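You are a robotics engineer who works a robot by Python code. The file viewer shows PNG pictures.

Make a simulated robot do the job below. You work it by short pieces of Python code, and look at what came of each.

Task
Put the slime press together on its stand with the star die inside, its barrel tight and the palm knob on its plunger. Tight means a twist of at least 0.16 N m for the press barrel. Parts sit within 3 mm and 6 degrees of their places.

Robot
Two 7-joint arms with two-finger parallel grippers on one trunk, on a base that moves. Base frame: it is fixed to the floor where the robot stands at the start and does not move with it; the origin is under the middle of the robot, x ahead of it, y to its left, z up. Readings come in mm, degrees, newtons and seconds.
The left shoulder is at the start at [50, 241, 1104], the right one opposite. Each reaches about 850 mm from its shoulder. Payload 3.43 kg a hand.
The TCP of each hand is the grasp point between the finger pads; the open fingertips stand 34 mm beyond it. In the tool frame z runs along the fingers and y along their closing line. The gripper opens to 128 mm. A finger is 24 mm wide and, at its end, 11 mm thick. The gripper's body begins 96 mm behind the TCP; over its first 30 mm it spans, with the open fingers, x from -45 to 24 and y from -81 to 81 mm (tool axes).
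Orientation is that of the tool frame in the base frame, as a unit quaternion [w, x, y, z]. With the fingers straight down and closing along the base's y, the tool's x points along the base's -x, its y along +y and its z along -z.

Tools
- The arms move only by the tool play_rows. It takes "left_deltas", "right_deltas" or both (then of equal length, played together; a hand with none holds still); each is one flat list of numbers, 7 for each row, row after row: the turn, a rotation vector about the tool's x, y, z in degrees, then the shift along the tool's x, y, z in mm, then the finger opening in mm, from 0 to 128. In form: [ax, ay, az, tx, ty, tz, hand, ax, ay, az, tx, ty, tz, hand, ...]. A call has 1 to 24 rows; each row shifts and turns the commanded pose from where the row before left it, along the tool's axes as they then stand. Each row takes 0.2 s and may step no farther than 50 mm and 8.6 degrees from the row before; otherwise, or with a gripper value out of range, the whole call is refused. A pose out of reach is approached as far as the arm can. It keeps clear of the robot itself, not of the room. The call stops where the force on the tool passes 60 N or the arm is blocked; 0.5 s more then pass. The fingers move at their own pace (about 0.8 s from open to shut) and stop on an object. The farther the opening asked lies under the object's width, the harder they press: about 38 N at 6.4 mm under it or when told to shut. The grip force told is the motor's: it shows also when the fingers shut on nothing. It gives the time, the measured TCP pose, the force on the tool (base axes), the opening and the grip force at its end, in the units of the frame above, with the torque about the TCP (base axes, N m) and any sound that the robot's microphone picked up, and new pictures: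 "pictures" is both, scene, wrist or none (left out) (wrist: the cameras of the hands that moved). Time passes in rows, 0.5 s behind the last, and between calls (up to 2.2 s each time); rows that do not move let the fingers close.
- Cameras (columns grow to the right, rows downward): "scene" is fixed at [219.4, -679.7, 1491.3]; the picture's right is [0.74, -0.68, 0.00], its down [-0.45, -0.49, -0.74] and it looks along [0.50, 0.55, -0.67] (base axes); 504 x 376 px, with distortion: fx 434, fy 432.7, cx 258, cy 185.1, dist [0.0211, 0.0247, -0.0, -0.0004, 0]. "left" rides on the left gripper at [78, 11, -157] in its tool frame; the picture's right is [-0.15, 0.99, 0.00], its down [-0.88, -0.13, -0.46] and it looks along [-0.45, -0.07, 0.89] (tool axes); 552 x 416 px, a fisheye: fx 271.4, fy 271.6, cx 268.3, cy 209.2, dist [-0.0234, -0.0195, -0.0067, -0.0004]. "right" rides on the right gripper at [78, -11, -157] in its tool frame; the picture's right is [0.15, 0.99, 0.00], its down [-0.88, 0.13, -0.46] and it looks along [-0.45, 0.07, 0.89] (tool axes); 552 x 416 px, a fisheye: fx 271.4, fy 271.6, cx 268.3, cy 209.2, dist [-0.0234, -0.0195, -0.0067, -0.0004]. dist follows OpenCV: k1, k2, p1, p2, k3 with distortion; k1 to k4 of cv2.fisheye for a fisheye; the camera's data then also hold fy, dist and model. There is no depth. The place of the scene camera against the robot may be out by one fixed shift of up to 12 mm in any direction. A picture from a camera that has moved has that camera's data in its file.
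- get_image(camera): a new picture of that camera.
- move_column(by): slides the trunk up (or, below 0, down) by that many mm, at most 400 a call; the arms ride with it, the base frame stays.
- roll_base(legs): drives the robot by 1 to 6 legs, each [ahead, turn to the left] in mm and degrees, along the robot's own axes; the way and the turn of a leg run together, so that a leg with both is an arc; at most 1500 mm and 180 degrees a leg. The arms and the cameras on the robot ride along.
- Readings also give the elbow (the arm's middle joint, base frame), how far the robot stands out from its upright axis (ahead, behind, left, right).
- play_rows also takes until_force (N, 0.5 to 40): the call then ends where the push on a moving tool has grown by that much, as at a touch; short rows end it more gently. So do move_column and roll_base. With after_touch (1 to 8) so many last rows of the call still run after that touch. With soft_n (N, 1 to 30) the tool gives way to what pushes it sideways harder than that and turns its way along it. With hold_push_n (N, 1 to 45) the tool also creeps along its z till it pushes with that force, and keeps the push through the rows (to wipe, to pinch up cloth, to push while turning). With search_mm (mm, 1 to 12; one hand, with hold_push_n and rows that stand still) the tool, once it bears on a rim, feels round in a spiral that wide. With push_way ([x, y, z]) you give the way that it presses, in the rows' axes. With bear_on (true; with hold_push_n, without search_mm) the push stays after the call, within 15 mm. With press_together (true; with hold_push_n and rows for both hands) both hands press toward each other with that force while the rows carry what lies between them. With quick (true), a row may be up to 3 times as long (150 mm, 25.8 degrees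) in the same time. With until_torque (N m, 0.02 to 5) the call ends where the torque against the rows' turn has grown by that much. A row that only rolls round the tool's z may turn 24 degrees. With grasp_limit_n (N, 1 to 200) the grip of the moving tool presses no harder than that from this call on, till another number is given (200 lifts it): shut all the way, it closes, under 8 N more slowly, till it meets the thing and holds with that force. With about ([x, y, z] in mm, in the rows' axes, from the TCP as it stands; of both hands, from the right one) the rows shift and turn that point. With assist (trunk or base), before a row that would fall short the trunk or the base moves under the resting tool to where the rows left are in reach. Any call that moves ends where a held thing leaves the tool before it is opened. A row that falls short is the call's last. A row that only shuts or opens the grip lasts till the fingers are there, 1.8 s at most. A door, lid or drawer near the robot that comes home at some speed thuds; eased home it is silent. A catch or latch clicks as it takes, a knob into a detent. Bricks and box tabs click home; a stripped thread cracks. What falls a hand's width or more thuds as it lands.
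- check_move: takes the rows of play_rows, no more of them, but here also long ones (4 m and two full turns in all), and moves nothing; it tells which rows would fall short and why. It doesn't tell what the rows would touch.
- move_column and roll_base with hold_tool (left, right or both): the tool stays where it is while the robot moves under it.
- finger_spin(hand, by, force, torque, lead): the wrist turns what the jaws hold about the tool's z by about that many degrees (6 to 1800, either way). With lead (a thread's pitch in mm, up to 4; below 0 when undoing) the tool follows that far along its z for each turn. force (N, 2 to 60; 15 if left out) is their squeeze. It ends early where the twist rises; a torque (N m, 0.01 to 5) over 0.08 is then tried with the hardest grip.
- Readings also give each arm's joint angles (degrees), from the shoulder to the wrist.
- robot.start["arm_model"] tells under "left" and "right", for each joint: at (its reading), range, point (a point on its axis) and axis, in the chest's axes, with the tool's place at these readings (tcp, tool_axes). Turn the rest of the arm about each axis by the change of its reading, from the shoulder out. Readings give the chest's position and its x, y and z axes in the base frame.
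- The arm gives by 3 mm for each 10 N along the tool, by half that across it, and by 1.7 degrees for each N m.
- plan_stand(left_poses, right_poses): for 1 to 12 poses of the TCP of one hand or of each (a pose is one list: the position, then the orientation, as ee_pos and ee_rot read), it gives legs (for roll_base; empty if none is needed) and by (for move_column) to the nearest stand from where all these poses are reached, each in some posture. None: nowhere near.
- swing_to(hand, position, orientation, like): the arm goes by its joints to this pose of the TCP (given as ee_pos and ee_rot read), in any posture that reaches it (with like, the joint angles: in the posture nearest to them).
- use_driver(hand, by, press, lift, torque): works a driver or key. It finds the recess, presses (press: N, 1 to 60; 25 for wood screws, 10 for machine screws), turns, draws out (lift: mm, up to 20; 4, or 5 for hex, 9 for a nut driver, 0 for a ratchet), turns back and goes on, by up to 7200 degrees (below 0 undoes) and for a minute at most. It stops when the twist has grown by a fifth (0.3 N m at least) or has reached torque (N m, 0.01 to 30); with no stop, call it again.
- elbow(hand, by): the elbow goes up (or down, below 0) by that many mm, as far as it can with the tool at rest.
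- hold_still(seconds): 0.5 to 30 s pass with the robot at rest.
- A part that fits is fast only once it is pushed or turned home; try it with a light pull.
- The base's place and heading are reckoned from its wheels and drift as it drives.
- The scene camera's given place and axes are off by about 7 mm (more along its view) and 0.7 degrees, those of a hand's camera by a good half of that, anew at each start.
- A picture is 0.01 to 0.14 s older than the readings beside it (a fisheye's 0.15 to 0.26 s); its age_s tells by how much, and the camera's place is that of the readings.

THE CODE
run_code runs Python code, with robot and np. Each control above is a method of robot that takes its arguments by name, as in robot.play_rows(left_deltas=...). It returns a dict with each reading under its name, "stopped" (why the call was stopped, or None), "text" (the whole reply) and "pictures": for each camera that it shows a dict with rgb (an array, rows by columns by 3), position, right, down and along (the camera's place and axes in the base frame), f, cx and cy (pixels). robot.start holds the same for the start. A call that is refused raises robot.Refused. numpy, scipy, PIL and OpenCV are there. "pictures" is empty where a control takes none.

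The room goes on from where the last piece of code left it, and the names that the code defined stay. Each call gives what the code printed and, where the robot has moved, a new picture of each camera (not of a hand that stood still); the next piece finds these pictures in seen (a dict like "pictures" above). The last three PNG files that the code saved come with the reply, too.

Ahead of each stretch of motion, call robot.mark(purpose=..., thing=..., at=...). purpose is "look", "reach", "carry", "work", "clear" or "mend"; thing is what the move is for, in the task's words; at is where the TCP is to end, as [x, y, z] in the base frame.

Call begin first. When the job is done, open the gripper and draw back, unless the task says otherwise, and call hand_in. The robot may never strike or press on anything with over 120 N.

Request:
begin()

```text
The code runs in /workdir/runs/start0.
time: 0.0
left_ee_pos: [515.2, 109.1, 1044.4]
left_ee_rot: [0.0, -0.001, 1.0, -0.001]
left_wrist_force: [-0.1, 0.3, 0.5]
left_wrist_torque: [0.03, 0.02, 0.02]
left_opening: 128.0
left_finger_force: 0.1
left_joint angles: [97.9, 18.5, -68.4, 72.9, 90.3, -115.2, 55.9]
left_elbow: [347.4, 320.7, 1152.5]
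right_ee_pos: [311.9, -202.7, 1113.2]
right_ee_rot: [0.0, 0.0, 1.0, 0.0]
right_wrist_force: [-0.4, 0.3, -0.5]
right_wrist_torque: [-0.05, 0.04, 0.0]
right_opening: 128.0
right_finger_force: 0.0
right_joint angles: [-11.1, 140.6, 45.5, 115.2, -35.1, 87.4, -129.7]
right_elbow: [110.6, -423.8, 1344.3]
trunk travel left (down, up): [-275.0, 126.0]
robot x, y, heading: [-0.3, 1.9, 0.1]
stands out: [562.0, 280.0, 394.0, 499.0]
chest position: [-0.2, -0.2, 1103.0]
chest axes: [[1.0, 0.0, 0.0], [0.0, 1.0, 0.0], [0.0, 0.0, 1.0]]
at 0 s; pictures: scene, right, left
```

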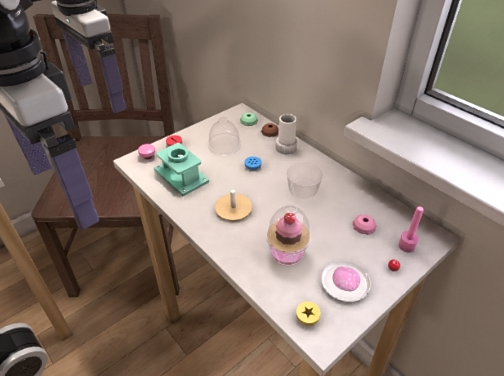

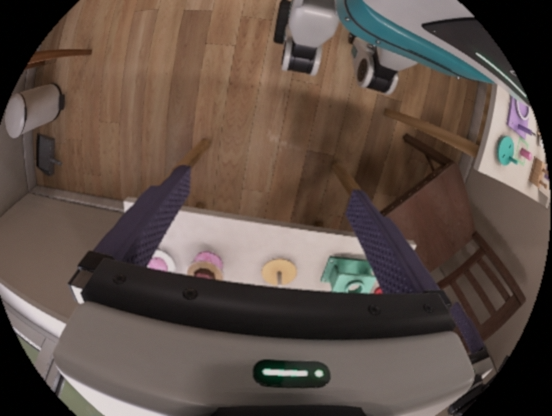

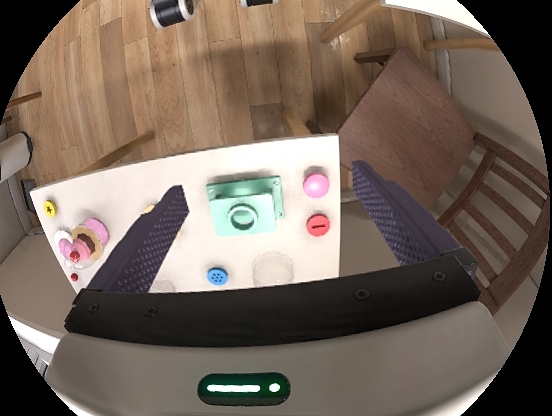

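```python
from PIL import Image
import cv2, numpy as np
print(robot.start.keys())
P=robot.start['pictures']
for k,v in P.items():
    print(k,{a:(b if a!='rgb' else b.shape) for a,b in v.items()})
def crop(img,x0,y0,x1,y1,s,name):
    im=Image.fromarray(img[y0:y1,x0:x1]).resize(((x1-x0)*s,(y1-y0)*s),Image.LANCZOS); im.save(name)
crop(P['scene']['rgb'],100,90,330,240,5,'a.png')
crop(P['scene']['rgb'],250,170,470,340,5,'b.png')
crop(P['left']['rgb'],20,120,360,310,4,'c.png')
print(robot.start['arm_model'])
```

```text
dict_keys(['stopped', 'text', 'time', 'left_ee_pos', 'left_ee_rot', 'left_wrist_force', 'left_wrist_torque', 'left_opening', 'left_finger_force', 'left_joint angles', 'left_elbow', 'right_ee_pos', 'right_ee_rot', 'right_wrist_force', 'right_wrist_torque', 'right_opening', 'right_finger_force', 'right_joint angles', 'right_elbow', 'trunk travel left (down, up)', 'robot x, y, heading', 'stands out', 'chest position', 'chest axes', 'pictures', 'arm_model'])
scene {'position': array([ 219.4, -679.7, 1491.3]), 'right': array([ 0.7371, -0.6758,  0.    ]), 'down': array([-0.4526, -0.4936, -0.7426]), 'along': array([ 0.5019,  0.5474, -0.6697]), 'f': 434.0, 'cx': 258.0, 'cy': 185.1, 'fy': 432.7, 'dist': array([ 0.0211,  0.0247, -0.    , -0.0004,  0.    ]), 'model': 'radial', 'age_s': 0.119, 'rgb': (376, 504, 3)}
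right {'position': array([ 234.3, -215.5, 1270.1]), 'right': array([-1.464e-01,  9.892e-01,  2.000e-04]), 'down': array([0.88  , 0.1301, 0.4568]), 'along': array([ 0.4519,  0.0671, -0.8896]), 'f': 271.4, 'cx': 268.3, 'cy': 209.2, 'fy': 271.6, 'dist': array([-0.0234, -0.0195, -0.0067, -0.0004]), 'model': 'fisheye', 'age_s': 0.208, 'rgb': (416, 552, 3)}
left {'position': array([ 436.7,  118.7, 1201.6]), 'right': array([1.467e-01, 9.891e-01, 1.000e-04]), 'down': array([ 0.8801, -0.1307,  0.4565]), 'along': array([ 0.4517, -0.0668, -0.8897]), 'f': 271.4, 'cx': 268.3, 'cy': 209.2, 'fy': 271.6, 'dist': array([-0.0234, -0.0195, -0.0067, -0.0004]), 'model': 'fisheye', 'age_s': 0.23, 'rgb': (416, 552, 3)}
{'left': {'at': [97.9, 18.48, -68.42, 72.87, 90.35, -115.17, 55.95], 'range': [[-66.0, 170.0], [-23.0, 147.0], [-147.0, 147.0], [2.0, 144.0], [-164.0, 164.0], [-115.0, 115.0], [-172.0, 172.0]], 'point': [[50.0, 176.7, 0.0], [50.0, 241.1, 0.0], [137.4, 270.6, 12.1], [346.1, 321.8, 48.5], [411.3, 261.1, 89.4], [514.8, 108.2, 176.2], [514.8, 108.2, 121.2]], 'axis': [[0.0, -1.0, 0.0], [-0.1374, 0.0, 0.9905], [-0.9394, -0.317, -0.1303], [0.2433, -0.3489, -0.905], [-0.5074, 0.7494, -0.4253], [-0.8281, -0.5606, 0.0002], [0.0001, 0.0002, 1.0]], 'slides': [False, False, False, False, False, False, False], 'tcp': [514.8, 108.2, -59.8], 'tool_axes': [[-1.0, -0.0008, 0.0001], [-0.0008, 1.0, -0.0002], [-0.0001, -0.0002, -1.0]]}, 'right': {'at': [-11.1, 140.58, 45.47, 115.25, -35.05, 87.44, -129.68], 'range': [[-66.0, 170.0], [-23.0, 147.0], [-147.0, 147.0], [2.0, 144.0], [-164.0, 164.0], [-115.0, 115.0], [-172.0, 172.0]], 'point': [[50.0, -176.8, 0.0], [50.0, -241.2, 0.0], [63.8, -300.2, 70.5], [111.6, -427.0, 241.2], [182.1, -359.9, 253.4], [312.3, -203.1, 244.4], [312.3, -203.0, 189.4]], 'axis':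 [[0.0, -1.0, 0.0], [-0.9813, 0.0, 0.1925], [0.1488, -0.635, 0.7581], [-0.6139, 0.5417, 0.5742], [0.6378, 0.769, -0.0437], [-0.7697, 0.6384, 0.0005], [0.0002, 0.0011, -1.0]], 'slides': [False, False, False, False, False, False, False], 'tcp': [312.3, -202.8, 8.4], 'tool_axes': [[-1.0, -0.0001, -0.0002], [-0.0001, 1.0, 0.0011], [0.0002, 0.0011, -1.0]]}}
at 0 s; pictures: a.png, b.png, c.png
```

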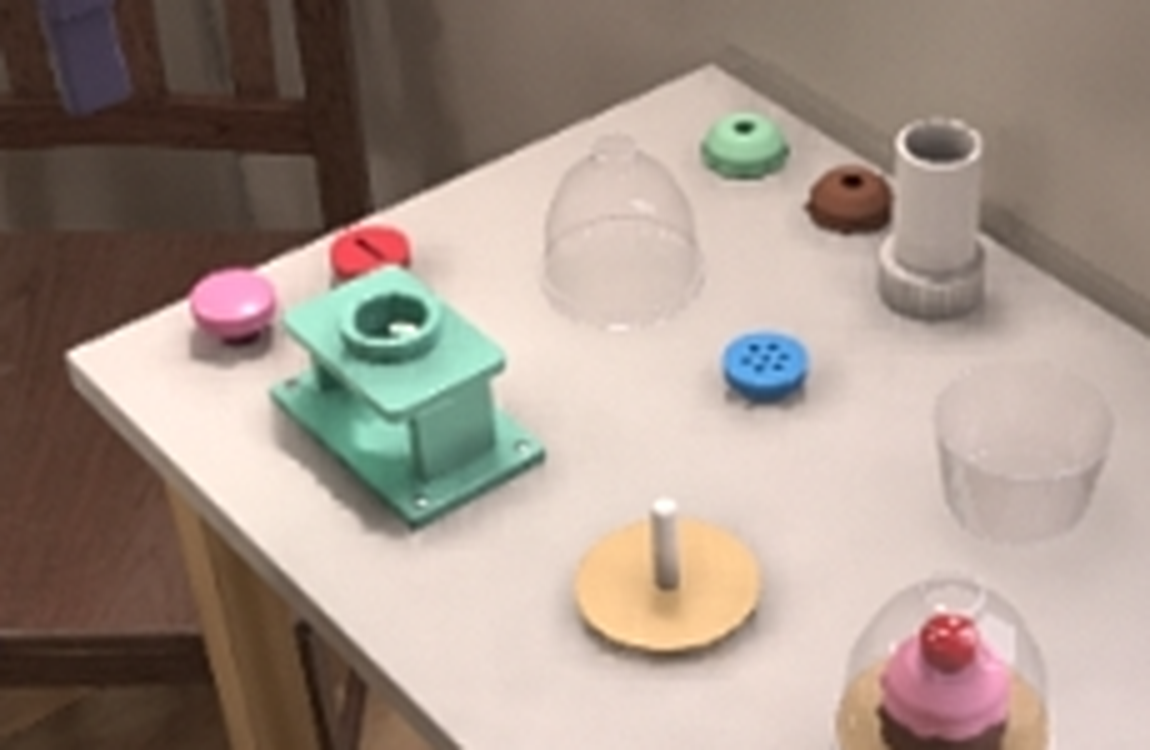

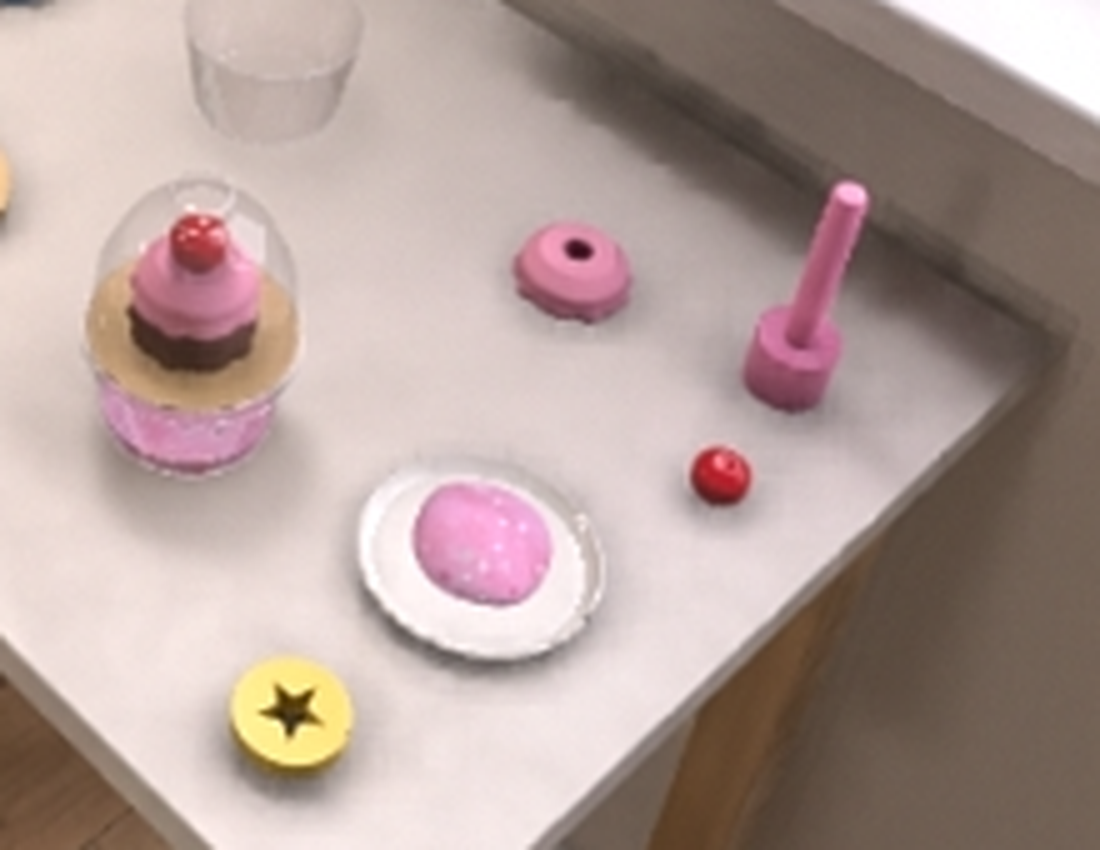

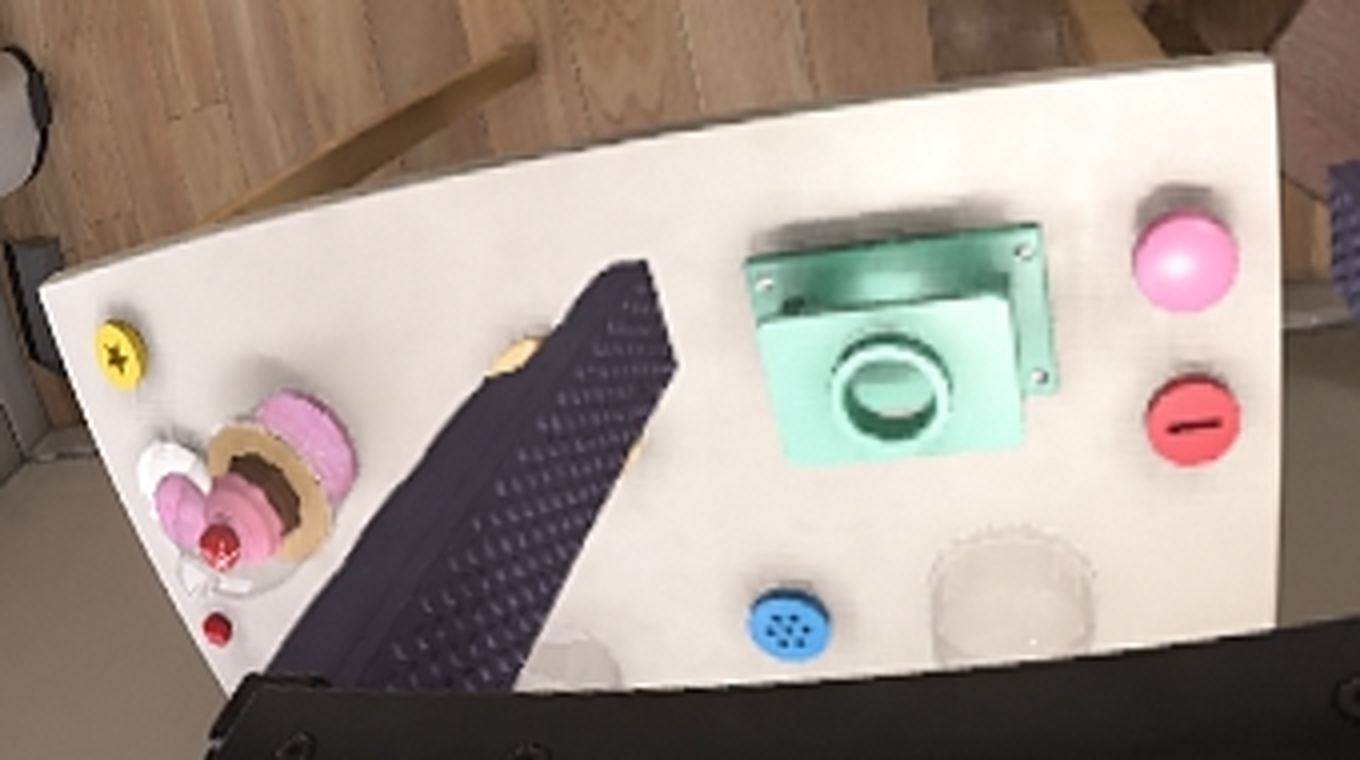

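```python
from scipy.spatial.transform import Rotation as Rot
from scipy.optimize import least_squares
def Kof(c): return np.array([[c['f'],0,c['cx']],[0,c['fy'],c['cy']],[0,0,1.]])
def Rof(c):
    M=np.stack([c['right'],c['down'],c['along']],1).astype(float)
    U,S,Vt=np.linalg.svd(M); return U@Vt
def ray(c,uv):
    p=np.array(uv,float).reshape(-1,1,2)
    if c['model']=='fisheye': n=cv2.fisheye.undistortPoints(p,Kof(c),np.array(c['dist'],float))
    else: n=cv2.undistortPoints(p,Kof(c),np.array(c['dist'],float))
    n=n.reshape(-1,2); d=np.c_[n,np.ones(len(n))]@Rof(c).T
    d/=np.linalg.norm(d,axis=1,keepdims=True)
    return d[0] if np.ndim(uv)==1 else d
def proj(c,X):
    X=np.array(X,float); one=X.ndim==1; X=X.reshape(-1,3)
    q=(X-c['position'])@Rof(c)
    if c['model']=='fisheye':
        r=np.hypot(q[:,0],q[:,1]); th=np.arctan2(r,q[:,2]); k=c['dist']
        td=th*(1+k[0]*th**2+k[1]*th**4+k[2]*th**6+k[3]*th**8)
        s=td/np.maximum(r,1e-9)
        uv=np.c_[c['f']*q[:,0]*s+c['cx'],c['fy']*q[:,1]*s+c['cy']]
    else:
        uv,_=cv2.projectPoints(q,np.zeros(3),np.zeros(3),Kof(c),np.array(c['dist'],float)); uv=uv.reshape(-1,2)
    return uv[0] if one else uv
def onz(c,uv,z):
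    d=ray(c,uv); return c['position']+d*((z-c['position'][2])/d[2])
def tri(obs):
    A=np.zeros((3,3));b=np.zeros(3)
    for c,uv in obs:
        d=ray(c,uv);M=np.eye(3)-np.outer(d,d);A+=M;b+=M@c['position']
    X=np.linalg.solve(A,b)
    return X,[np.round(proj(c,X)-np.array(uv),1) for c,uv in obs]
S0,L0,R0=P['scene'],P['left'],P['right']
def a(x,y): return (100+x/5-0.5,90+y/5-0.5)
def b(x,y): return (250+x/5-0.5,170+y/5-0.5)
def c_(x,y): return (20+x/4-0.5,120+y/4-0.5)
pts={'corner_near_left':(a(68,355),c_(1272,63)),
'knob':(a(233,298),c_(1185,262)),
'red':(a(370,250),c_(1193,425)),
'blue':(a(765,358),c_(790,630)),
'neck':(a(390,315),c_(890,397)),
'star':(b(291,711),c_(117,358)),
'cherry':(b(720,475),c_(217,628)),
'cherry2':(b(198,240),c_(220,547)),
'screw1':(a(291,383),c_(1023,251)),
'screw2':(a(421,501),c_(765,286)),
}
for k,(s,l) in pts.items():
    X,e=tri([(S0,s),(L0,l)]); print(k,X.round(1),e)
crop(P['right']['rgb'],110,190,430,310,4,'c.png')
```

```text
corner_near_left [533.6 213.7 790.6] [array([-0.3,  0.1]), array([-0. ,  0.5])]
knob [605.8 168.6 813.8] [array([-0.9,  0.7]), array([0. , 1.9])]
red [687.7 168.6 802.8] [array([-0.9,  1. ]), array([0.2, 2.1])]
blue [785.5 -37.4 795.9] [array([-1.1,  1.7]), array([0.3, 2.5])]
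neck [626.8  51.8 856.8] [array([-1.4,  1.4]), array([0.2, 3.1])]
star [ 575.7 -420.9  786.9] [array([-1.6,  1.5]), array([0.1, 1.7])]
cherry [ 781.1 -464.2  783.4] [array([-1.9,  2.6]), array([0.2, 2.3])]
cherry2 [ 652.8 -291.1  878.5] [array([-1.8,  2.2]), array([0.2, 2.8])]
screw1 [597.7 106.1 800. ] [array([-0.9,  0.7]), array([0. , 1.8])]
screw2 [599.1  -2.4 792.9] [array([-0.8,  0.7]), array([0. , 1.5])]
at 0 s; pictures: c.png
```

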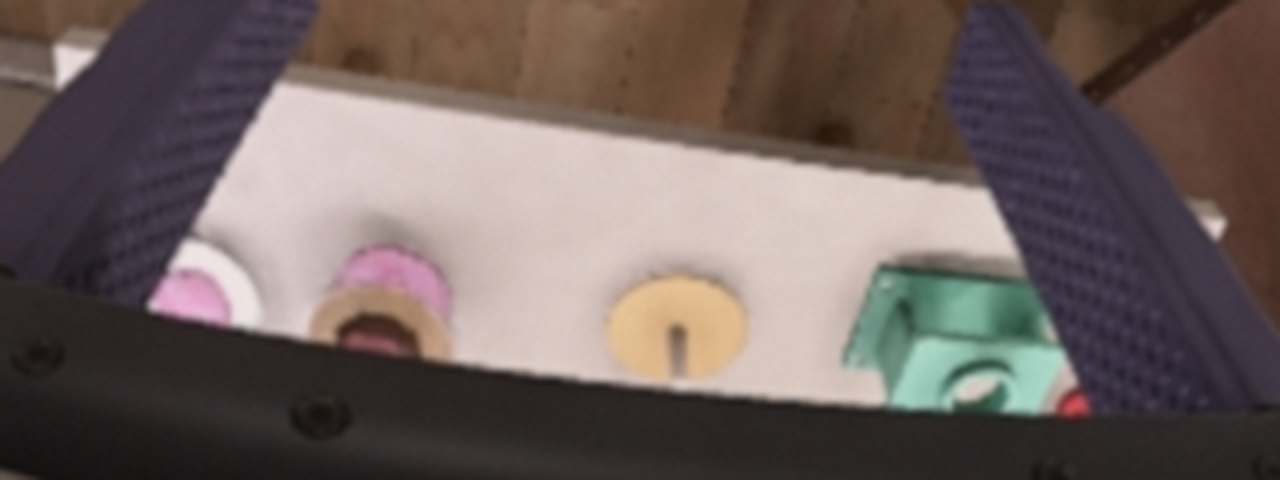

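```python
def r_(x,y): return (110+x/4-0.5,190+y/4-0.5)
print(tri([(S0,a(68,355)),(L0,c_(1272,63)),(R0,r_(1224,215))]))
print(tri([(S0,(322,371)),(L0,c_(40,287)),(R0,r_(55,45))]))
print(tri([(S0,a(421,501)),(L0,c_(765,286)),(R0,r_(886,284))]))
print(tri([(L0,c_(765,286)),(R0,r_(886,284))]))
print(tri([(L0,c_(1272,63)),(R0,r_(1224,215))]))
print(tri([(L0,c_(40,287)),(R0,r_(55,45))]))
for z in (775,785):
  print(z)
  for k,uv in {'barrel base':a(931,292),'plunger base':b(788,385),'star':b(291,725),'far left corner':a(713,65),'far right':b(1035,350),'near right':(322,371),'nearleft':a(68,355),'brown':a(850,210),'green':a(745,155),'dome':a(622,270),'cup':a(1015,500),'pinkicing':b(573,280),'plate':b(482,565),'cupcake':b(190,420),'disc':a(667,595)}.items():
    print(k,onz(S0,uv,z).round(0))
crop(P['scene']['rgb'],255,100,315,170,14,'a.png')
crop(P['scene']['rgb'],380,195,440,275,12,'b.png')
crop(P['scene']['rgb'],130,125,220,200,12,'c.png')
```

```text
(array([534.14723237, 213.94417617, 777.8197564 ]), [array([1. , 3.9]), array([-1.8, -0.8]), array([3.3, 3.5])])
(array([ 519.61593278, -507.38210287,  767.69969395]), [array([-1.3,  2.8]), array([-0.4,  0.9]), array([0.8, 1.3])])
(array([598.56746921,  -6.65009557, 786.23496522]), [array([0.4, 3.7]), array([-1.7, -0. ]), array([3.1, 3.2])])
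(array([605.72145822,  -9.00690927, 766.63494735]), [array([ 0.2, -0.5]), array([-0.2,  0.4])])
(array([543.09797138, 223.9298404 , 746.90804468]), [array([-0. ,  0.1]), array([ 0., -0.])])
(array([ 519.14382118, -512.07801879,  762.3650279 ]), [array([-0. ,  0.1]), array([ 0.1, -0.2])])
775
barrel base [914. -33. 775.]
plunger base [ 858. -452.  775.]
star [ 582. -420.  775.]
far left corner [981. 224. 775.]
far right [ 953. -512.  775.]
near right [ 522. -508.  775.]
nearleft [541. 234. 775.]
brown [935.  53. 775.]
green [929. 135. 775.]
dome [803.  96. 775.]
cup [ 825. -179.  775.]
pinkicing [ 839. -354.  775.]
plate [ 690. -423.  775.]
cupcake [ 657. -294.  775.]
disc [ 658. -115.  775.]
785
barrel base [905. -42. 785.]
plunger base [ 849. -455.  785.]
star [ 577. -424.  785.]
far left corner [970. 211. 785.]
far right [ 942. -515.  785.]
near right [ 518. -510.  785.]
nearleft [537. 221. 785.]
brown [925.  42. 785.]
green [919. 124. 785.]
dome [795.  85. 785.]
cup [ 817. -186.  785.]
pinkicing [ 831. -358.  785.]
plate [ 683. -427.  785.]
cupcake [ 651. -300.  785.]
disc [ 652. -123.  785.]
at 0 s; pictures: a.png, b.png, c.png
```

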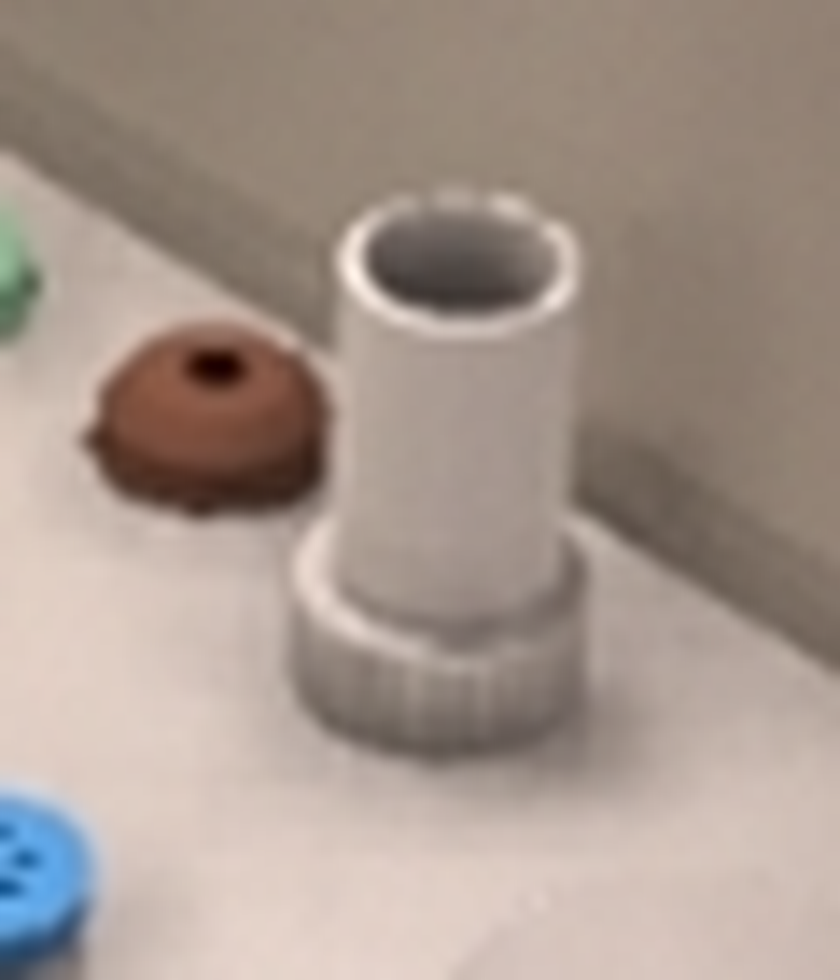

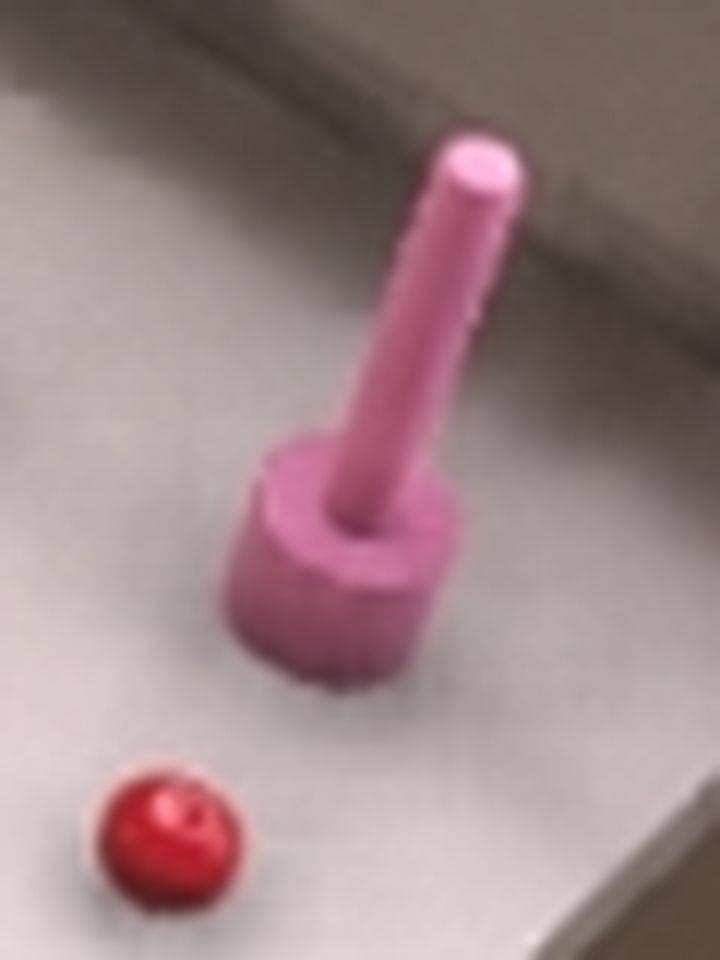

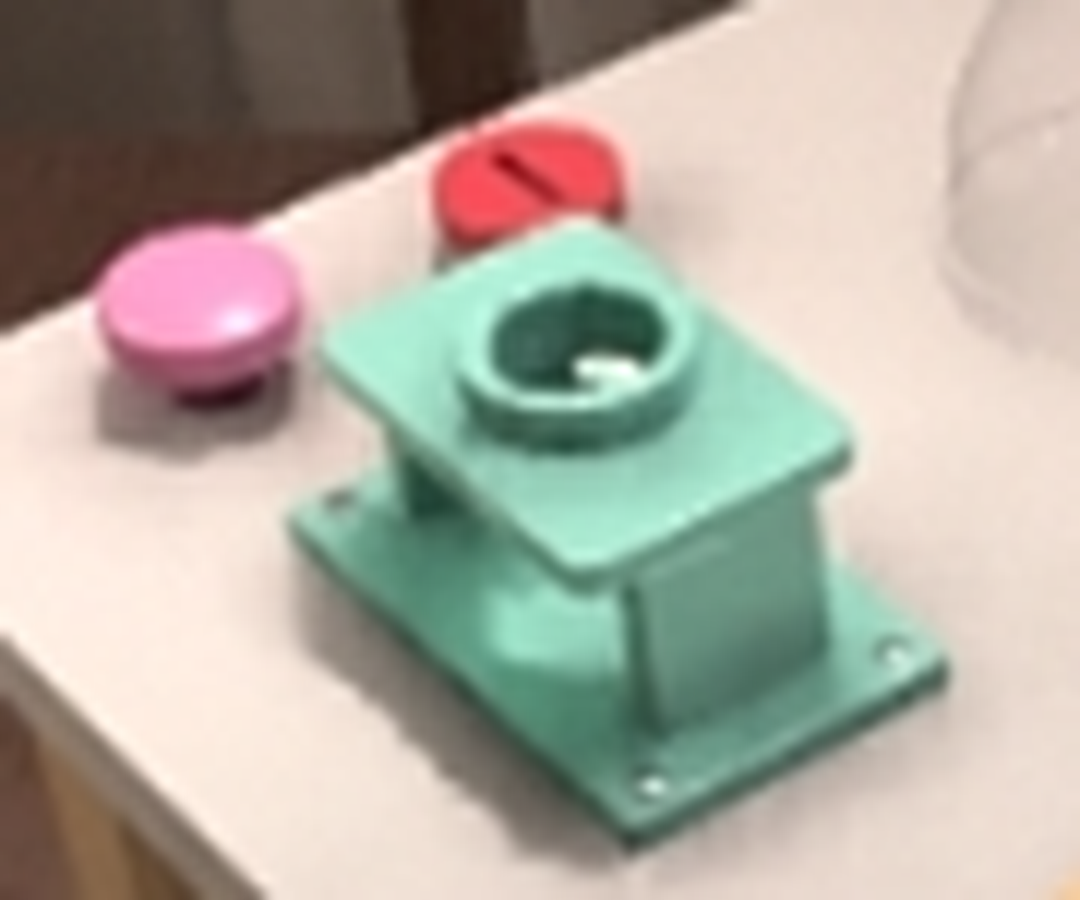

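```python
def q_down(yaw=0):
    R=Rot.from_euler('z',yaw,degrees=True)*Rot.from_matrix(np.diag([-1.,1,-1]))
    x,y,z,w=R.as_quat(); return [w,x,y,z]
def pose(p,yaw=0): return list(map(float,p))+list(map(float,q_down(yaw)))
def T(f,**k):
    try:
        r=f(**k); print(r['text'] if isinstance(r,dict) and 'text' in r else r); return r
    except robot.Refused as e: print('REFUSED',e)
T(robot.plan_stand,left_poses=[pose([915,-30,830]),pose([630,52,920]),pose([612,172,795]),pose([630,52,990])],right_poses=[pose([580,-420,785]),pose([630,52,870]),pose([860,-450,850]),pose([630,52,1050])])
T(robot.plan_stand,left_poses=[pose([612,172,795]),pose([630,52,990])],right_poses=[pose([915,-30,830]),pose([630,52,920]),pose([580,-420,785]),pose([630,52,870]),pose([860,-450,850]),pose([630,52,1050])])
T(robot.plan_stand,right_poses=[pose([580,-420,785]),pose([630,52,870])])
T(robot.plan_stand,right_poses=[pose([860,-450,850])])
T(robot.plan_stand,right_poses=[pose([915,-30,830])])
T(robot.plan_stand,left_poses=[pose([915,-30,830])])
for uv in [(300,72),(380,92),(283,35)]: print(onz(R0,uv,60).round(0))
for uv in [(172,25),(255,5)]: print(onz(L0,uv,60).round(0))
print(onz(S0,(20,355),60))
for uv in [(172,318),(378,372)]: print('leg',onz(S0,uv,0).round(0))
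crop(P['right']['rgb'],230,0,552,200,4,'c.png')
```

```text
legs: None
by: None
legs: [[300.0, 0.0], [0.0, 30.0]]
by: -100.0
legs: [[0.0, 26.6], [167.7, 0.0], [0.0, -26.6]]
by: 0.0
legs: [[0.0, -21.8], [403.9, 0.0], [0.0, 21.8]]
by: 0.0
legs: [[300.0, 0.0], [0.0, 30.0]]
by: 0.0
legs: [[0.0, -14.0], [309.2, 0.0], [0.0, -16.0]]
by: 0.0
[170. -86.  60.]
[173. 296.  60.]
[  11. -185.   60.]
[  89. -242.   60.]
[ 85. 116.  60.]
[112.39283878 399.28644639  60.        ]
leg [582. 201.   0.]
leg [ 989. -453.    0.]
at 0 s; pictures: scene, c.png
```

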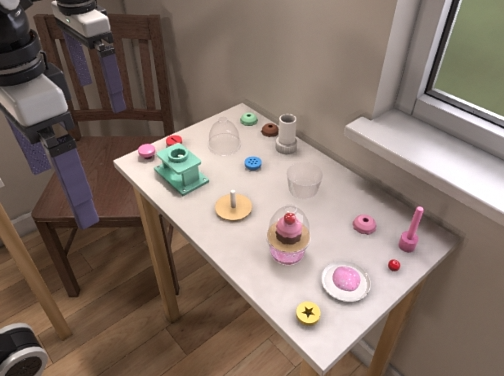

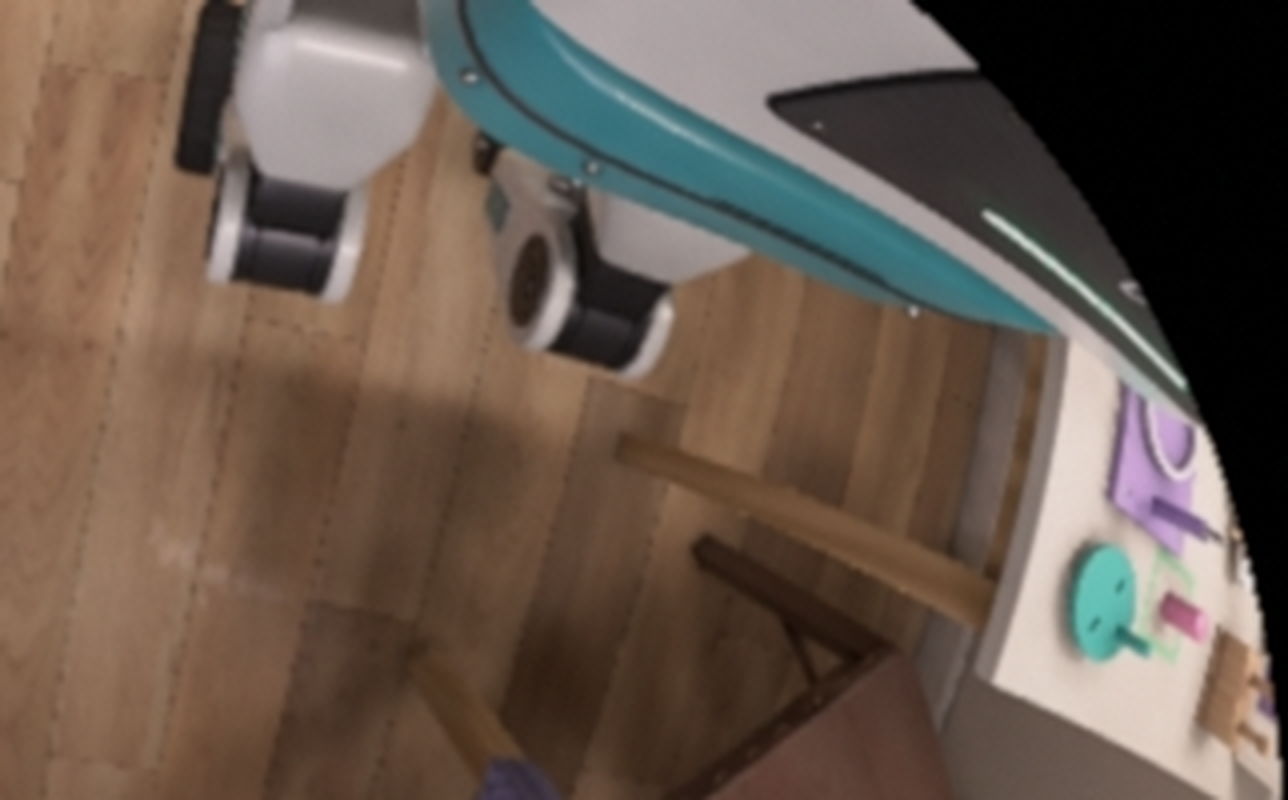

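```python
print('left knee',tri([(S0,(20,352)),(R0,(379,75))]))
print('right knee',tri([(L0,(172,10)),(R0,(301,58))]))
for x in (980,1000,1020):
    d=ray(S0,(362,118)); p=S0['position']+d*((x-S0['position'][0])/d[0]); print('sill at wall',p.round(0),'front',onz(S0,(346,126),p[2]).round(0),onz(S0,(503,197),p[2]).round(0))
AM=robot.start['arm_model']
def fk(side,q):
    m=AM[side]; R=np.eye(3); t=np.zeros(3); el=None
    for i in range(7):
        ax=np.array(m['axis'][i]);ax=ax/np.linalg.norm(ax); p=np.array(m['point'][i])
        if i==3: el=R@p+t
        th=np.radians(q[i]-m['at'][i]); Kx=np.array([[0,-ax[2],ax[1]],[ax[2],0,-ax[0]],[-ax[1],ax[0],0]])
        Ri=np.eye(3)+np.sin(th)*Kx+(1-np.cos(th))*Kx@Kx
        t=R@(p-Ri@p)+t; R=R@Ri
    return R@np.array(m['tcp'])+t, R@np.array(m['tool_axes']).T, el
def Rdown(yaw=0,tilt=0):
    # tilt>0: fingers lean forward (wrist nearer the robot)
    return (Rot.from_euler('z',yaw,degrees=True)*Rot.from_euler('y',-tilt,degrees=True)).as_matrix()@np.diag([-1.,1,-1])
def ik(side,p,R,q0,stand=(0,0,0,1103),w=0.02):
    Rb=Rot.from_euler('z',stand[2],degrees=True).as_matrix()
    pc=Rb.T@(np.array(p,float)-np.array([stand[0],stand[1],stand[3]])); Rc=Rb.T@R
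    rg=np.array(AM[side]['range']); q0=np.clip(q0,rg[:,0]+1,rg[:,1]-1)
    def f(q):
        t,Rq,_=fk(side,q); return np.r_[t-pc,Rot.from_matrix(Rc.T@Rq).as_rotvec()*200,w*(q-q0)]
    s=least_squares(f,q0,bounds=(rg[:,0]+0.5,rg[:,1]-0.5))
    t,Rq,el=fk(side,s.x)
    return s.x,np.linalg.norm(s.fun[:6]),Rb@el+np.array([stand[0],stand[1],stand[3]])
qL=np.array(AM['left']['at']);qR=np.array(AM['right']['at'])
def wd(side,p,R,stand):
    Rb=Rot.from_euler('z',stand[2],degrees=True).as_matrix()
    sh=Rb@np.array([50,241 if side=='left' else -241,0])+np.array([stand[0],stand[1],stand[3]])
    return np.linalg.norm(np.array(p)-236*R[:,2]-sh)
for st in [(300,-40,0,1103),(330,-60,0,1103),(300,0,20,1103),(300,-80,0,1103),(300,-80,10,1103)]:
    print(st)
    for nm,side,p,R in [('die','right',[580,-420,785],Rdown()),('neck','right',[630,52,870],Rdown(40)),('barrel','right',[915,-30,840],Rdown(20)),('barrelL','left',[915,-30,840],Rdown(-20)),('plunger','right',[860,-450,850],Rdown(-20)),('plunger in','right',[630,52,1050],Rdown(40)),('knob','left',[612,172,795],Rdown()),('knob on','left',[630,52,990],Rdown(-20))]:
        q,e,el=ik(side,p,R,qL if side=='left' else qR,st); print(' ',nm,round(wd(side,p,R,st)),q.round(0),round(e,1),el.round(0))
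```

```text
left knee (array([140.95825521, 119.64890033, 442.40652984]), [array([-1.3,  0.6]), array([-0.3,  0.8])])
right knee (array([ 141.32592946, -126.96224695,  405.84441033]), [array([-0.1,  0.2]), array([ 0.1, -0.1])])
sill at wall [ 980. -210.  927.] front [ 927. -206.  927.] [ 957. -553.  927.]
sill at wall [1000. -198.  913.] front [ 945. -193.  913.] [ 976. -549.  913.]
sill at wall [1020. -185.  898.] front [ 964. -181.  898.] [ 995. -546.  898.]
(300, -40, 0, 1103)
  die 281 [ -18.  117.  -16.  133.  -93.   47. -135.] 0.0 [ 412. -559. 1228.]
  neck 435 [ -65.  146.   68.  129.  -81.   46. -129.] 139.2 [ 598. -437. 1208.]
  barrel 619 [ -65.  146.   55.   99.  -75.   39. -142.] 165.9 [ 598. -439. 1204.]
  barrelL 611 [ 86. -16. -80.  13.  79. -89.   9.] 0.2 [ 642.   97. 1086.]
  plunger 538 [ -64.  142.   31.   64.  -50.   66. -154.] 0.0 [ 581. -465. 1198.]
  plunger in 472 [ -60.  146.   90.  121.  -61.   65. -132.] 125.3 [ 582. -436. 1239.]
  knob 273 [ 68.  59. -82. 134.  74. -90.  75.] 0.0 [ 515.  456. 1038.]
  knob on 340 [  91.   28.  -66.  120.  104. -110.   74.] 0.0 [ 631.  332. 1117.]
(330, -60, 0, 1103)
  die 247 [ -16.  118.  -20.  140. -100.   46. -127.] 0.0 [ 436. -578. 1233.]
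  neck 433 [ -65.  146.   69.  133.  -82.   44. -125.] 153.0 [ 628. -457. 1208.]
  barrel 600 [ -65.  146.   56.  103.  -76.   39. -138.] 164.9 [ 628. -458. 1204.]
  barrelL 576 [ 83.   1. -81.  47.  79. -92.  25.] 0.0 [ 689.  168. 1069.]
  plunger 503 [ -58.  139.   29.   77.  -54.   62. -147.] 0.0 [ 593. -497. 1216.]
  plunger in 470 [ -58.  146.   90.  124.  -60.   61. -129.] 137.5 [ 608. -456. 1247.]
  knob 243 [ 68.  66. -85. 141.  73. -88.  75.] 0.0 [ 515.  456. 1050.]
  knob on 307 [  92.   33.  -65.  127.  108. -109.   78.] 0.0 [ 650.  333. 1122.]
(300, 0, 20, 1103)
  die 272 [  -3.  137.  -73.  135.  -72.    9. -166.] 0.0 [ 524. -415. 1316.]
  neck 329 [ -65.  146.   67.  128.  -80.   64. -111.] 32.7 [ 716. -271. 1207.]
  barrel 518 [ -65.  146.   46.   82.  -64.   60. -145.] 25.6 [ 717. -274. 1201.]
  barrelL 706 [ 86. -22. -90.  36.  85. -71.  19.] 76.7 [ 573.  210. 1082.]
  plunger 494 [  14.   82.   -8.   80.  -98.   95. -149.] 0.1 [ 562. -488. 1065.]
  plunger in 377 [ -56.  146.   90.  116.  -57.   89. -116.] 23.8 [ 693. -278. 1252.]
  knob 362 [ 71.  25. -84. 115.  73. -95.  68.] 0.0 [ 484.  443. 1010.]
  knob on 431 [  93.   -1.  -70.   98.   96. -109.   60.] 0.0 [ 563.  328. 1126.]
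(300, -80, 0, 1103)
  die 263 [ -29.  107.    2.  136. -100.   60. -126.] 0.0 [ 412. -617. 1174.]
  neck 466 [ -65.  146.   68.  130.  -82.   41. -128.] 168.6 [ 598. -477. 1208.]
  barrel 636 [ -65.  146.   56.  102.  -76.   36. -139.] 190.1 [ 598. -478. 1204.]
  barrelL 597 [ 85.  -3. -80.  32.  79. -91.  15.] 0.0 [ 658.  125. 1077.]
  plunger 526 [ -63.  145.   32.   69.  -51.   64. -148.] 0.0 [ 588. -492. 1206.]
  plunger in 501 [ -61.  146.   90.  122.  -63.   59. -131.] 152.6 [ 586. -476. 1233.]
  knob 272 [ 69.  68. -84. 135.  75. -86.  67.] 0.0 [ 478.  440. 1056.]
  knob on 325 [  91.   36.  -65.  123.  105. -111.   70.] 0.0 [ 610.  330. 1114.]
(300, -80, 10, 1103)
  die 234 [  -8.  125.  -36.  143. -102.   36. -121.] 0.0 [ 475. -560. 1265.]
  neck 433 [ -65.  146.   67.  127.  -81.   47. -121.] 126.5 [ 662. -419. 1207.]
  barrel 594 [ -65.  146.   53.   95.  -72.   44. -138.] 128.0 [ 663. -421. 1203.]
  barrelL 639 [ 87. -22. -89.  11.  87. -84.   3.] 18.1 [ 605.   79. 1089.]
  plunger 490 [ -51.  129.   22.   81.  -58.   63. -143.] 0.0 [ 596. -514. 1215.]
  plunger in 470 [ -60.  146.   90.  118.  -62.   68. -124.] 113.8 [ 649. -420. 1236.]
  knob 313 [ 69.  52. -82. 126.  75. -91.  63.] 0.0 [ 457.  429. 1033.]
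  knob on 364 [  91.   24.  -66.  115.  101. -111.   62.] 0.0 [ 574.  325. 1114.]
at 0 s; pictures: none, as the robot has not moved
```

```python
qRm=np.array([90,20,70,80,-90,100,-50.])
print(fk('right',[97.9,18.48,68.42,72.87,-90.35,115.17,-55.95]))
print(fk('right',[97.9,18.48,68.42,72.87,-90.35,-115.17,-55.95]))
rng=np.random.default_rng(0)
def multi(side,p,R,st,n=25):
    rg=np.array(AM[side]['range']); out=[]
    for i in range(n):
        q0=rg[:,0]+(rg[:,1]-rg[:,0])*rng.uniform(.1,.9,7)
        q,e,el=ik(side,p,R,q0,st)
        if e<1: out.append((np.min(np.r_[q-rg[:,0],rg[:,1]-q]),q,el))
    out.sort(key=lambda o:-o[0]); return out
st=(330,-60,0,1103)
for nm,side,p,R in [('die','right',[580,-420,800],Rdown()),('neck','right',[630,52,890],Rdown(30)),('plunger','right',[860,-450,860],Rdown(0)),('plunger in','right',[630,52,1060],Rdown(30))]:
    print(nm)
    for m,q,el in multi(side,p,R,st)[:8]: print('  ',round(m),q.round(0),el.round(0))
```

```text
(array([ 342.91862376, -470.50292332,  317.14956183]), array([[-0.85460531,  0.51903792,  0.01581004],
       [-0.35395058, -0.60452417,  0.71363197],
       [ 0.37995893,  0.60427758,  0.70034328]]), array([ 334.35110166, -357.13402984,   46.88492249]))
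(array([ 345.60040726, -619.32535781,  -83.26366052]), array([[-0.80329447,  0.5949632 ,  0.02715629],
       [ 0.59494698,  0.79949845,  0.08270971],
       [ 0.02749788,  0.08259681, -0.99620424]]), array([ 334.35110166, -357.13402984,   46.88492249]))
die
   3 [ 22. 101. -44. 141.  79. -68.  47.] [ 376. -608. 1152.]
   3 [ 46.  98. -67. 141.  78. -73.  46.] [ 366. -611. 1127.]
   3 [ 73.  98. -92. 141.  77. -77.  45.] [ 360. -611. 1109.]
   3 [ 28. 100. -50. 141.  79. -70.  46.] [ 373. -609. 1144.]
   3 [-48.  76.  35. 141.  73. -89.  42.] [ 343. -605. 1047.]
   3 [ 31. 100. -53. 141.  79. -70.  46.] [ 371. -609. 1141.]
   3 [  36.   99.  -57.  141. -102.   71. -134.] [ 369. -610. 1136.]
   3 [  72.   98.  -91.  141. -103.   77. -135.] [ 360. -611. 1109.]
neck
   16 [ 95.  -7. -90.  97.  95. -89.  74.] [ 684. -244. 1131.]
   16 [ 94.  -7. -89.  97.  94. -90.  74.] [ 685. -244. 1123.]
   16 [ 98.  -7. -92.  97.  97. -86.  74.] [ 683. -244. 1144.]
   16 [  90.   -7.  -86.   97.  -89.   94. -106.] [ 685. -243. 1106.]
   16 [104.  -7. -97.  97. 103. -80.  73.] [ 677. -241. 1174.]
   15 [ 107.   -8.  -99.   97.  -74.   77. -108.] [ 672. -239. 1189.]
   12 [ 119.  -11. -109.   97.  118.  -65.   67.] [ 645. -224. 1245.]
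   1 [  70.  -11.  -71.   97.   72. -114.   71.] [ 665. -222. 1007.]
plunger
   30 [  96.   55. -100.   77.   94.  -85.   22.] [ 575. -543. 1119.]
   14 [  91.   55.  -93.   77.  -89.   88. -158.] [ 574. -543. 1106.]
   14 [  94.   55.  -97.   77.  -87.   87. -158.] [ 575. -543. 1113.]
   13 [  75.   53.  -68.   77. -101.   98. -159.] [ 575. -539. 1059.]
   7 [-56. 140.  28.  77. 128. -63.  13.] [ 591. -495. 1223.]
   7 [ 119.   46. -140.   77.  -63.   69. -163.] [ 584. -515. 1197.]
   5 [ 76. -18.  69.  77. 107. 103. 126.] [ 673. -222. 1037.]
   3 [ 95. -20. 100.  77.  83.  84. 124.] [ 677. -213. 1128.]
plunger in
   17 [131.  -6. -93.  86. 131. -86.  60.] [ 613. -248. 1301.]
   17 [125.  -6. -87.  86. 125. -91.  63.] [ 631. -248. 1278.]
   17 [125.  -6. -87.  86. 124. -91.  63.] [ 631. -248. 1278.]
   17 [ 134.   -6.  -96.   86.  -45.   84. -123.] [ 602. -247. 1313.]
   16 [ 136.   -7.  -98.   86.  -43.   83. -124.] [ 595. -246. 1320.]
   16 [ 118.   -7.  -80.   86.  -63.   98. -113.] [ 649. -244. 1248.]
   13 [ 150.  -10. -112.   86.  -25.   74. -137.] [ 538. -227. 1360.]
   12 [ 112.   -8.  -74.   86.  111. -103.   70.] [ 660. -237. 1220.]
at 0 s; pictures: none, as the robot has not moved
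```

```python
print('side table leg',onz(S0,(65,335),0).round(0),'chair legs',onz(S0,(72,294),0).round(0))
print('side table corner',[onz(R0,(474,171),z).round(0) for z in (700,770)],[onz(R0,(492,86),z).round(0) for z in (700,770)])
st=(293.5,26,10,1103)
q=qR.copy()
for nm,p,yaw in [('start',[636,-120,1113],10),('a',[620,-220,1040],5),('b',[600,-320,960],0),('die up',[580,-420,890],0),('die',[580,-420,805],0),('mid',[570,-200,960],10),('neck',[630,52,890],20),('mid',[780,10,990],10),('barrel',[915,-30,840],10),('neck',[630,52,940],20),('mid',[760,-200,1020],0),('plunger',[860,-450,860],-20),('mid',[760,-200,1020],0),('plunger in',[630,52,1070],20)]:
    q,e,el=ik('right',p,Rdown(yaw),q,st); print(nm,q.round(0),round(e,1),el.round(0))
q=qL.copy()
for nm,p,yaw in [('start',[782,223,1044],10),('knob up',[612,172,900],0),('knob',[612,172,805],0),('knob on',[630,52,1010],-10)]:
    q,e,el=ik('left',p,Rdown(yaw),q,st); print(nm,q.round(0),round(e,1),el.round(0))
```

```text
side table leg [255. 410.   0.] chair legs [350. 561.   0.]
side table corner [array([319., 384., 700.]), array([309., 311., 770.])] [array([ 54., 384., 700.]), array([ 76., 311., 770.])]
start [ -11.  141.   46.  115.  -35.   88. -130.] 0.0 [ 477. -375. 1344.]
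a [  -1.  116.   31.  130.  -51.   93. -126.] 0.0 [ 452. -468. 1250.]
b [  32.  129.  -28.  137.  -60.   74. -147.] 0.0 [ 345. -462. 1270.]
die up [  36.  133.  -58.  130.  -70.   60. -168.] 0.0 [ 318. -457. 1269.]
die [  31.  123.  -68.  129.  -85.   49. -159.] 0.0 [ 361. -482. 1238.]
mid [   6.  146.    4.  143.  -39.   57. -146.] 15.0 [ 407. -372. 1363.]
neck [ -65.  146.   71.  127.  -77.   64. -102.] 49.6 [ 655. -313. 1209.]
mid [ -65.  146.   80.   97.  -70.   85. -118.] 29.5 [ 654. -312. 1211.]
barrel [ -65.  146.   49.   87.  -68.   52. -138.] 72.3 [ 657. -316. 1202.]
neck [ -65.  146.   80.  124.  -72.   73. -102.] 43.2 [ 654. -312. 1212.]
mid [ -57.  121.   76.  104.  -70.  101. -125.] 0.0 [ 576. -430. 1194.]
plunger [ -65.  114.   50.   65.  -73.   79. -156.] 0.0 [ 564. -452. 1150.]
mid [ -44.  124.   59.  104.  -65.   93. -128.] 0.0 [ 561. -424. 1231.]
plunger in [ -54.  146.   90.  115.  -55.   85. -107.] 46.0 [ 627. -317. 1260.]
start [  99.   19.  -70.   73.   91. -114.   56.] 0.0 [ 577.  404. 1155.]
knob up [  82.   30.  -75.  123.   90. -103.   81.] 0.0 [ 548.  458. 1067.]
knob [ 72.  32. -84. 122.  75. -95.  78.] 0.0 [ 533.  461. 1021.]
knob on [  95.    5.  -69.  100.  100. -110.   79.] 0.0 [ 604.  332. 1139.]
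at 0 s; pictures: none, as the robot has not moved
```

```python
robot.mark(purpose='reach',thing='star die',at=[580,-420,900])
r=T(robot.roll_base,legs=[[300,7]])
```

```text
time: 2.3
left_ee_pos: [796.2, 184.7, 1043.5]
left_ee_rot: [0.0, -0.059, 0.998, 0.001]
left_wrist_force: [-0.1, 0.8, -0.7]
left_wrist_torque: [-0.01, 0.03, -0.02]
left_opening: 128.0
left_finger_force: 0.0
left_joint angles: [97.9, 18.5, -68.4, 72.9, 90.3, -115.2, 56.0]
left_elbow: [603.0, 374.9, 1153.9]
right_ee_pos: [631.3, -147.2, 1112.0]
right_ee_rot: [-0.001, -0.059, 0.998, 0.0]
right_wrist_force: [0.3, -0.7, -0.1]
right_wrist_torque: [-0.03, 0.04, 0.03]
right_opening: 128.0
right_finger_force: 0.0
right_joint angles: [-11.1, 140.6, 45.5, 115.2, -35.1, 87.4, -129.7]
right_elbow: [457.4, -395.6, 1344.8]
trunk travel left (down, up): [-275.0, 126.0]
robot x, y, heading: [293.9, 15.5, 6.8]
stands out: [562.0, 280.0, 394.0, 499.0]
chest position: [297.6, 16.6, 1103.7]
chest axes: [[0.993, 0.1181, -0.0004], [-0.1181, 0.993, 0.0], [0.0004, 0.0001, 1.0]]
at 2 s; pictures: scene, right, left
```

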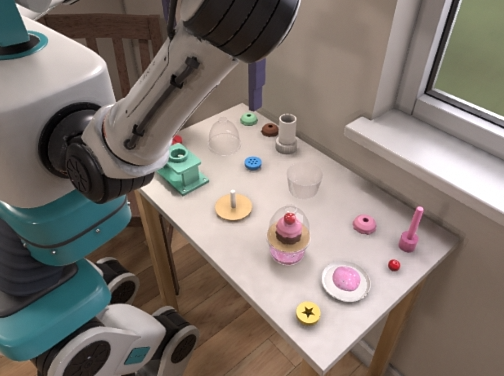

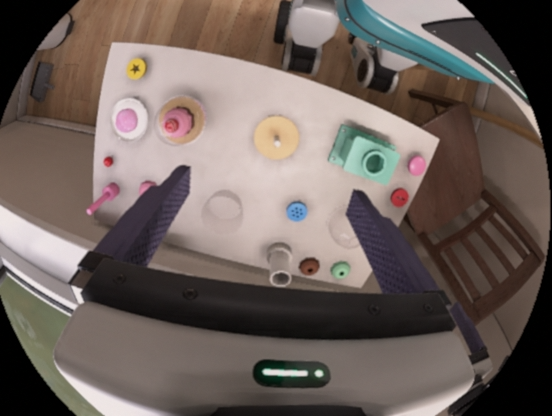

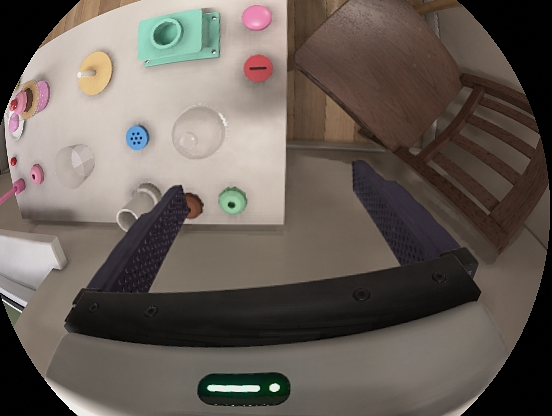

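```python
S1,L1,R1=seen['scene'],seen['left'],seen['right']
rd1=r
print({k:v for k,v in R1.items() if k!='rgb'});print({k:v for k,v in L1.items() if k!='rgb'})
def cropg(img,x0,y0,x1,y1,s,name,step=10):
    from PIL import ImageDraw
    im=Image.fromarray(img[y0:y1,x0:x1]).resize(((x1-x0)*s,(y1-y0)*s),Image.BICUBIC); d=ImageDraw.Draw(im)
    for x in range((x0//step+1)*step,x1,step):
        X=(x-x0+.5)*s; d.line([X,0,X,6],fill=(255,255,0)); d.text((X+2,6),str(x),fill=(255,255,0))
    for y in range((y0//step+1)*step,y1,step):
        Y=(y-y0+.5)*s; d.line([0,Y,6,Y],fill=(255,255,0)); d.text((8,Y-5),str(y),fill=(255,255,0))
    im.save(name)
cropg(R1['rgb'],80,30,260,230,6,'a.png')
cropg(R1['rgb'],250,110,450,300,6,'b.png')
cropg(L1['rgb'],70,0,300,240,5,'c.png')
```

```text
{'position': array([ 554.1, -168.5, 1270.5]), 'right': array([-0.263 ,  0.9648,  0.0028]), 'down': array([0.8596, 0.233 , 0.4547]), 'along': array([ 0.438 ,  0.122 , -0.8907]), 'f': 271.4, 'cx': 268.3, 'cy': 209.2, 'fy': 271.6, 'dist': array([-0.0234, -0.0195, -0.0067, -0.0004]), 'model': 'fisheye', 'age_s': 0.217}
{'position': array([ 718.5,  185.7, 1201.9]), 'right': array([2.760e-02, 9.996e-01, 1.000e-04]), 'down': array([ 0.8899, -0.0246,  0.4557]), 'along': array([ 0.4555, -0.0125, -0.8902]), 'f': 271.4, 'cx': 268.3, 'cy': 209.2, 'fy': 271.6, 'dist': array([-0.0234, -0.0195, -0.0067, -0.0004]), 'model': 'fisheye', 'age_s': 0.206}
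at 2 s; pictures: a.png, b.png, c.png
```

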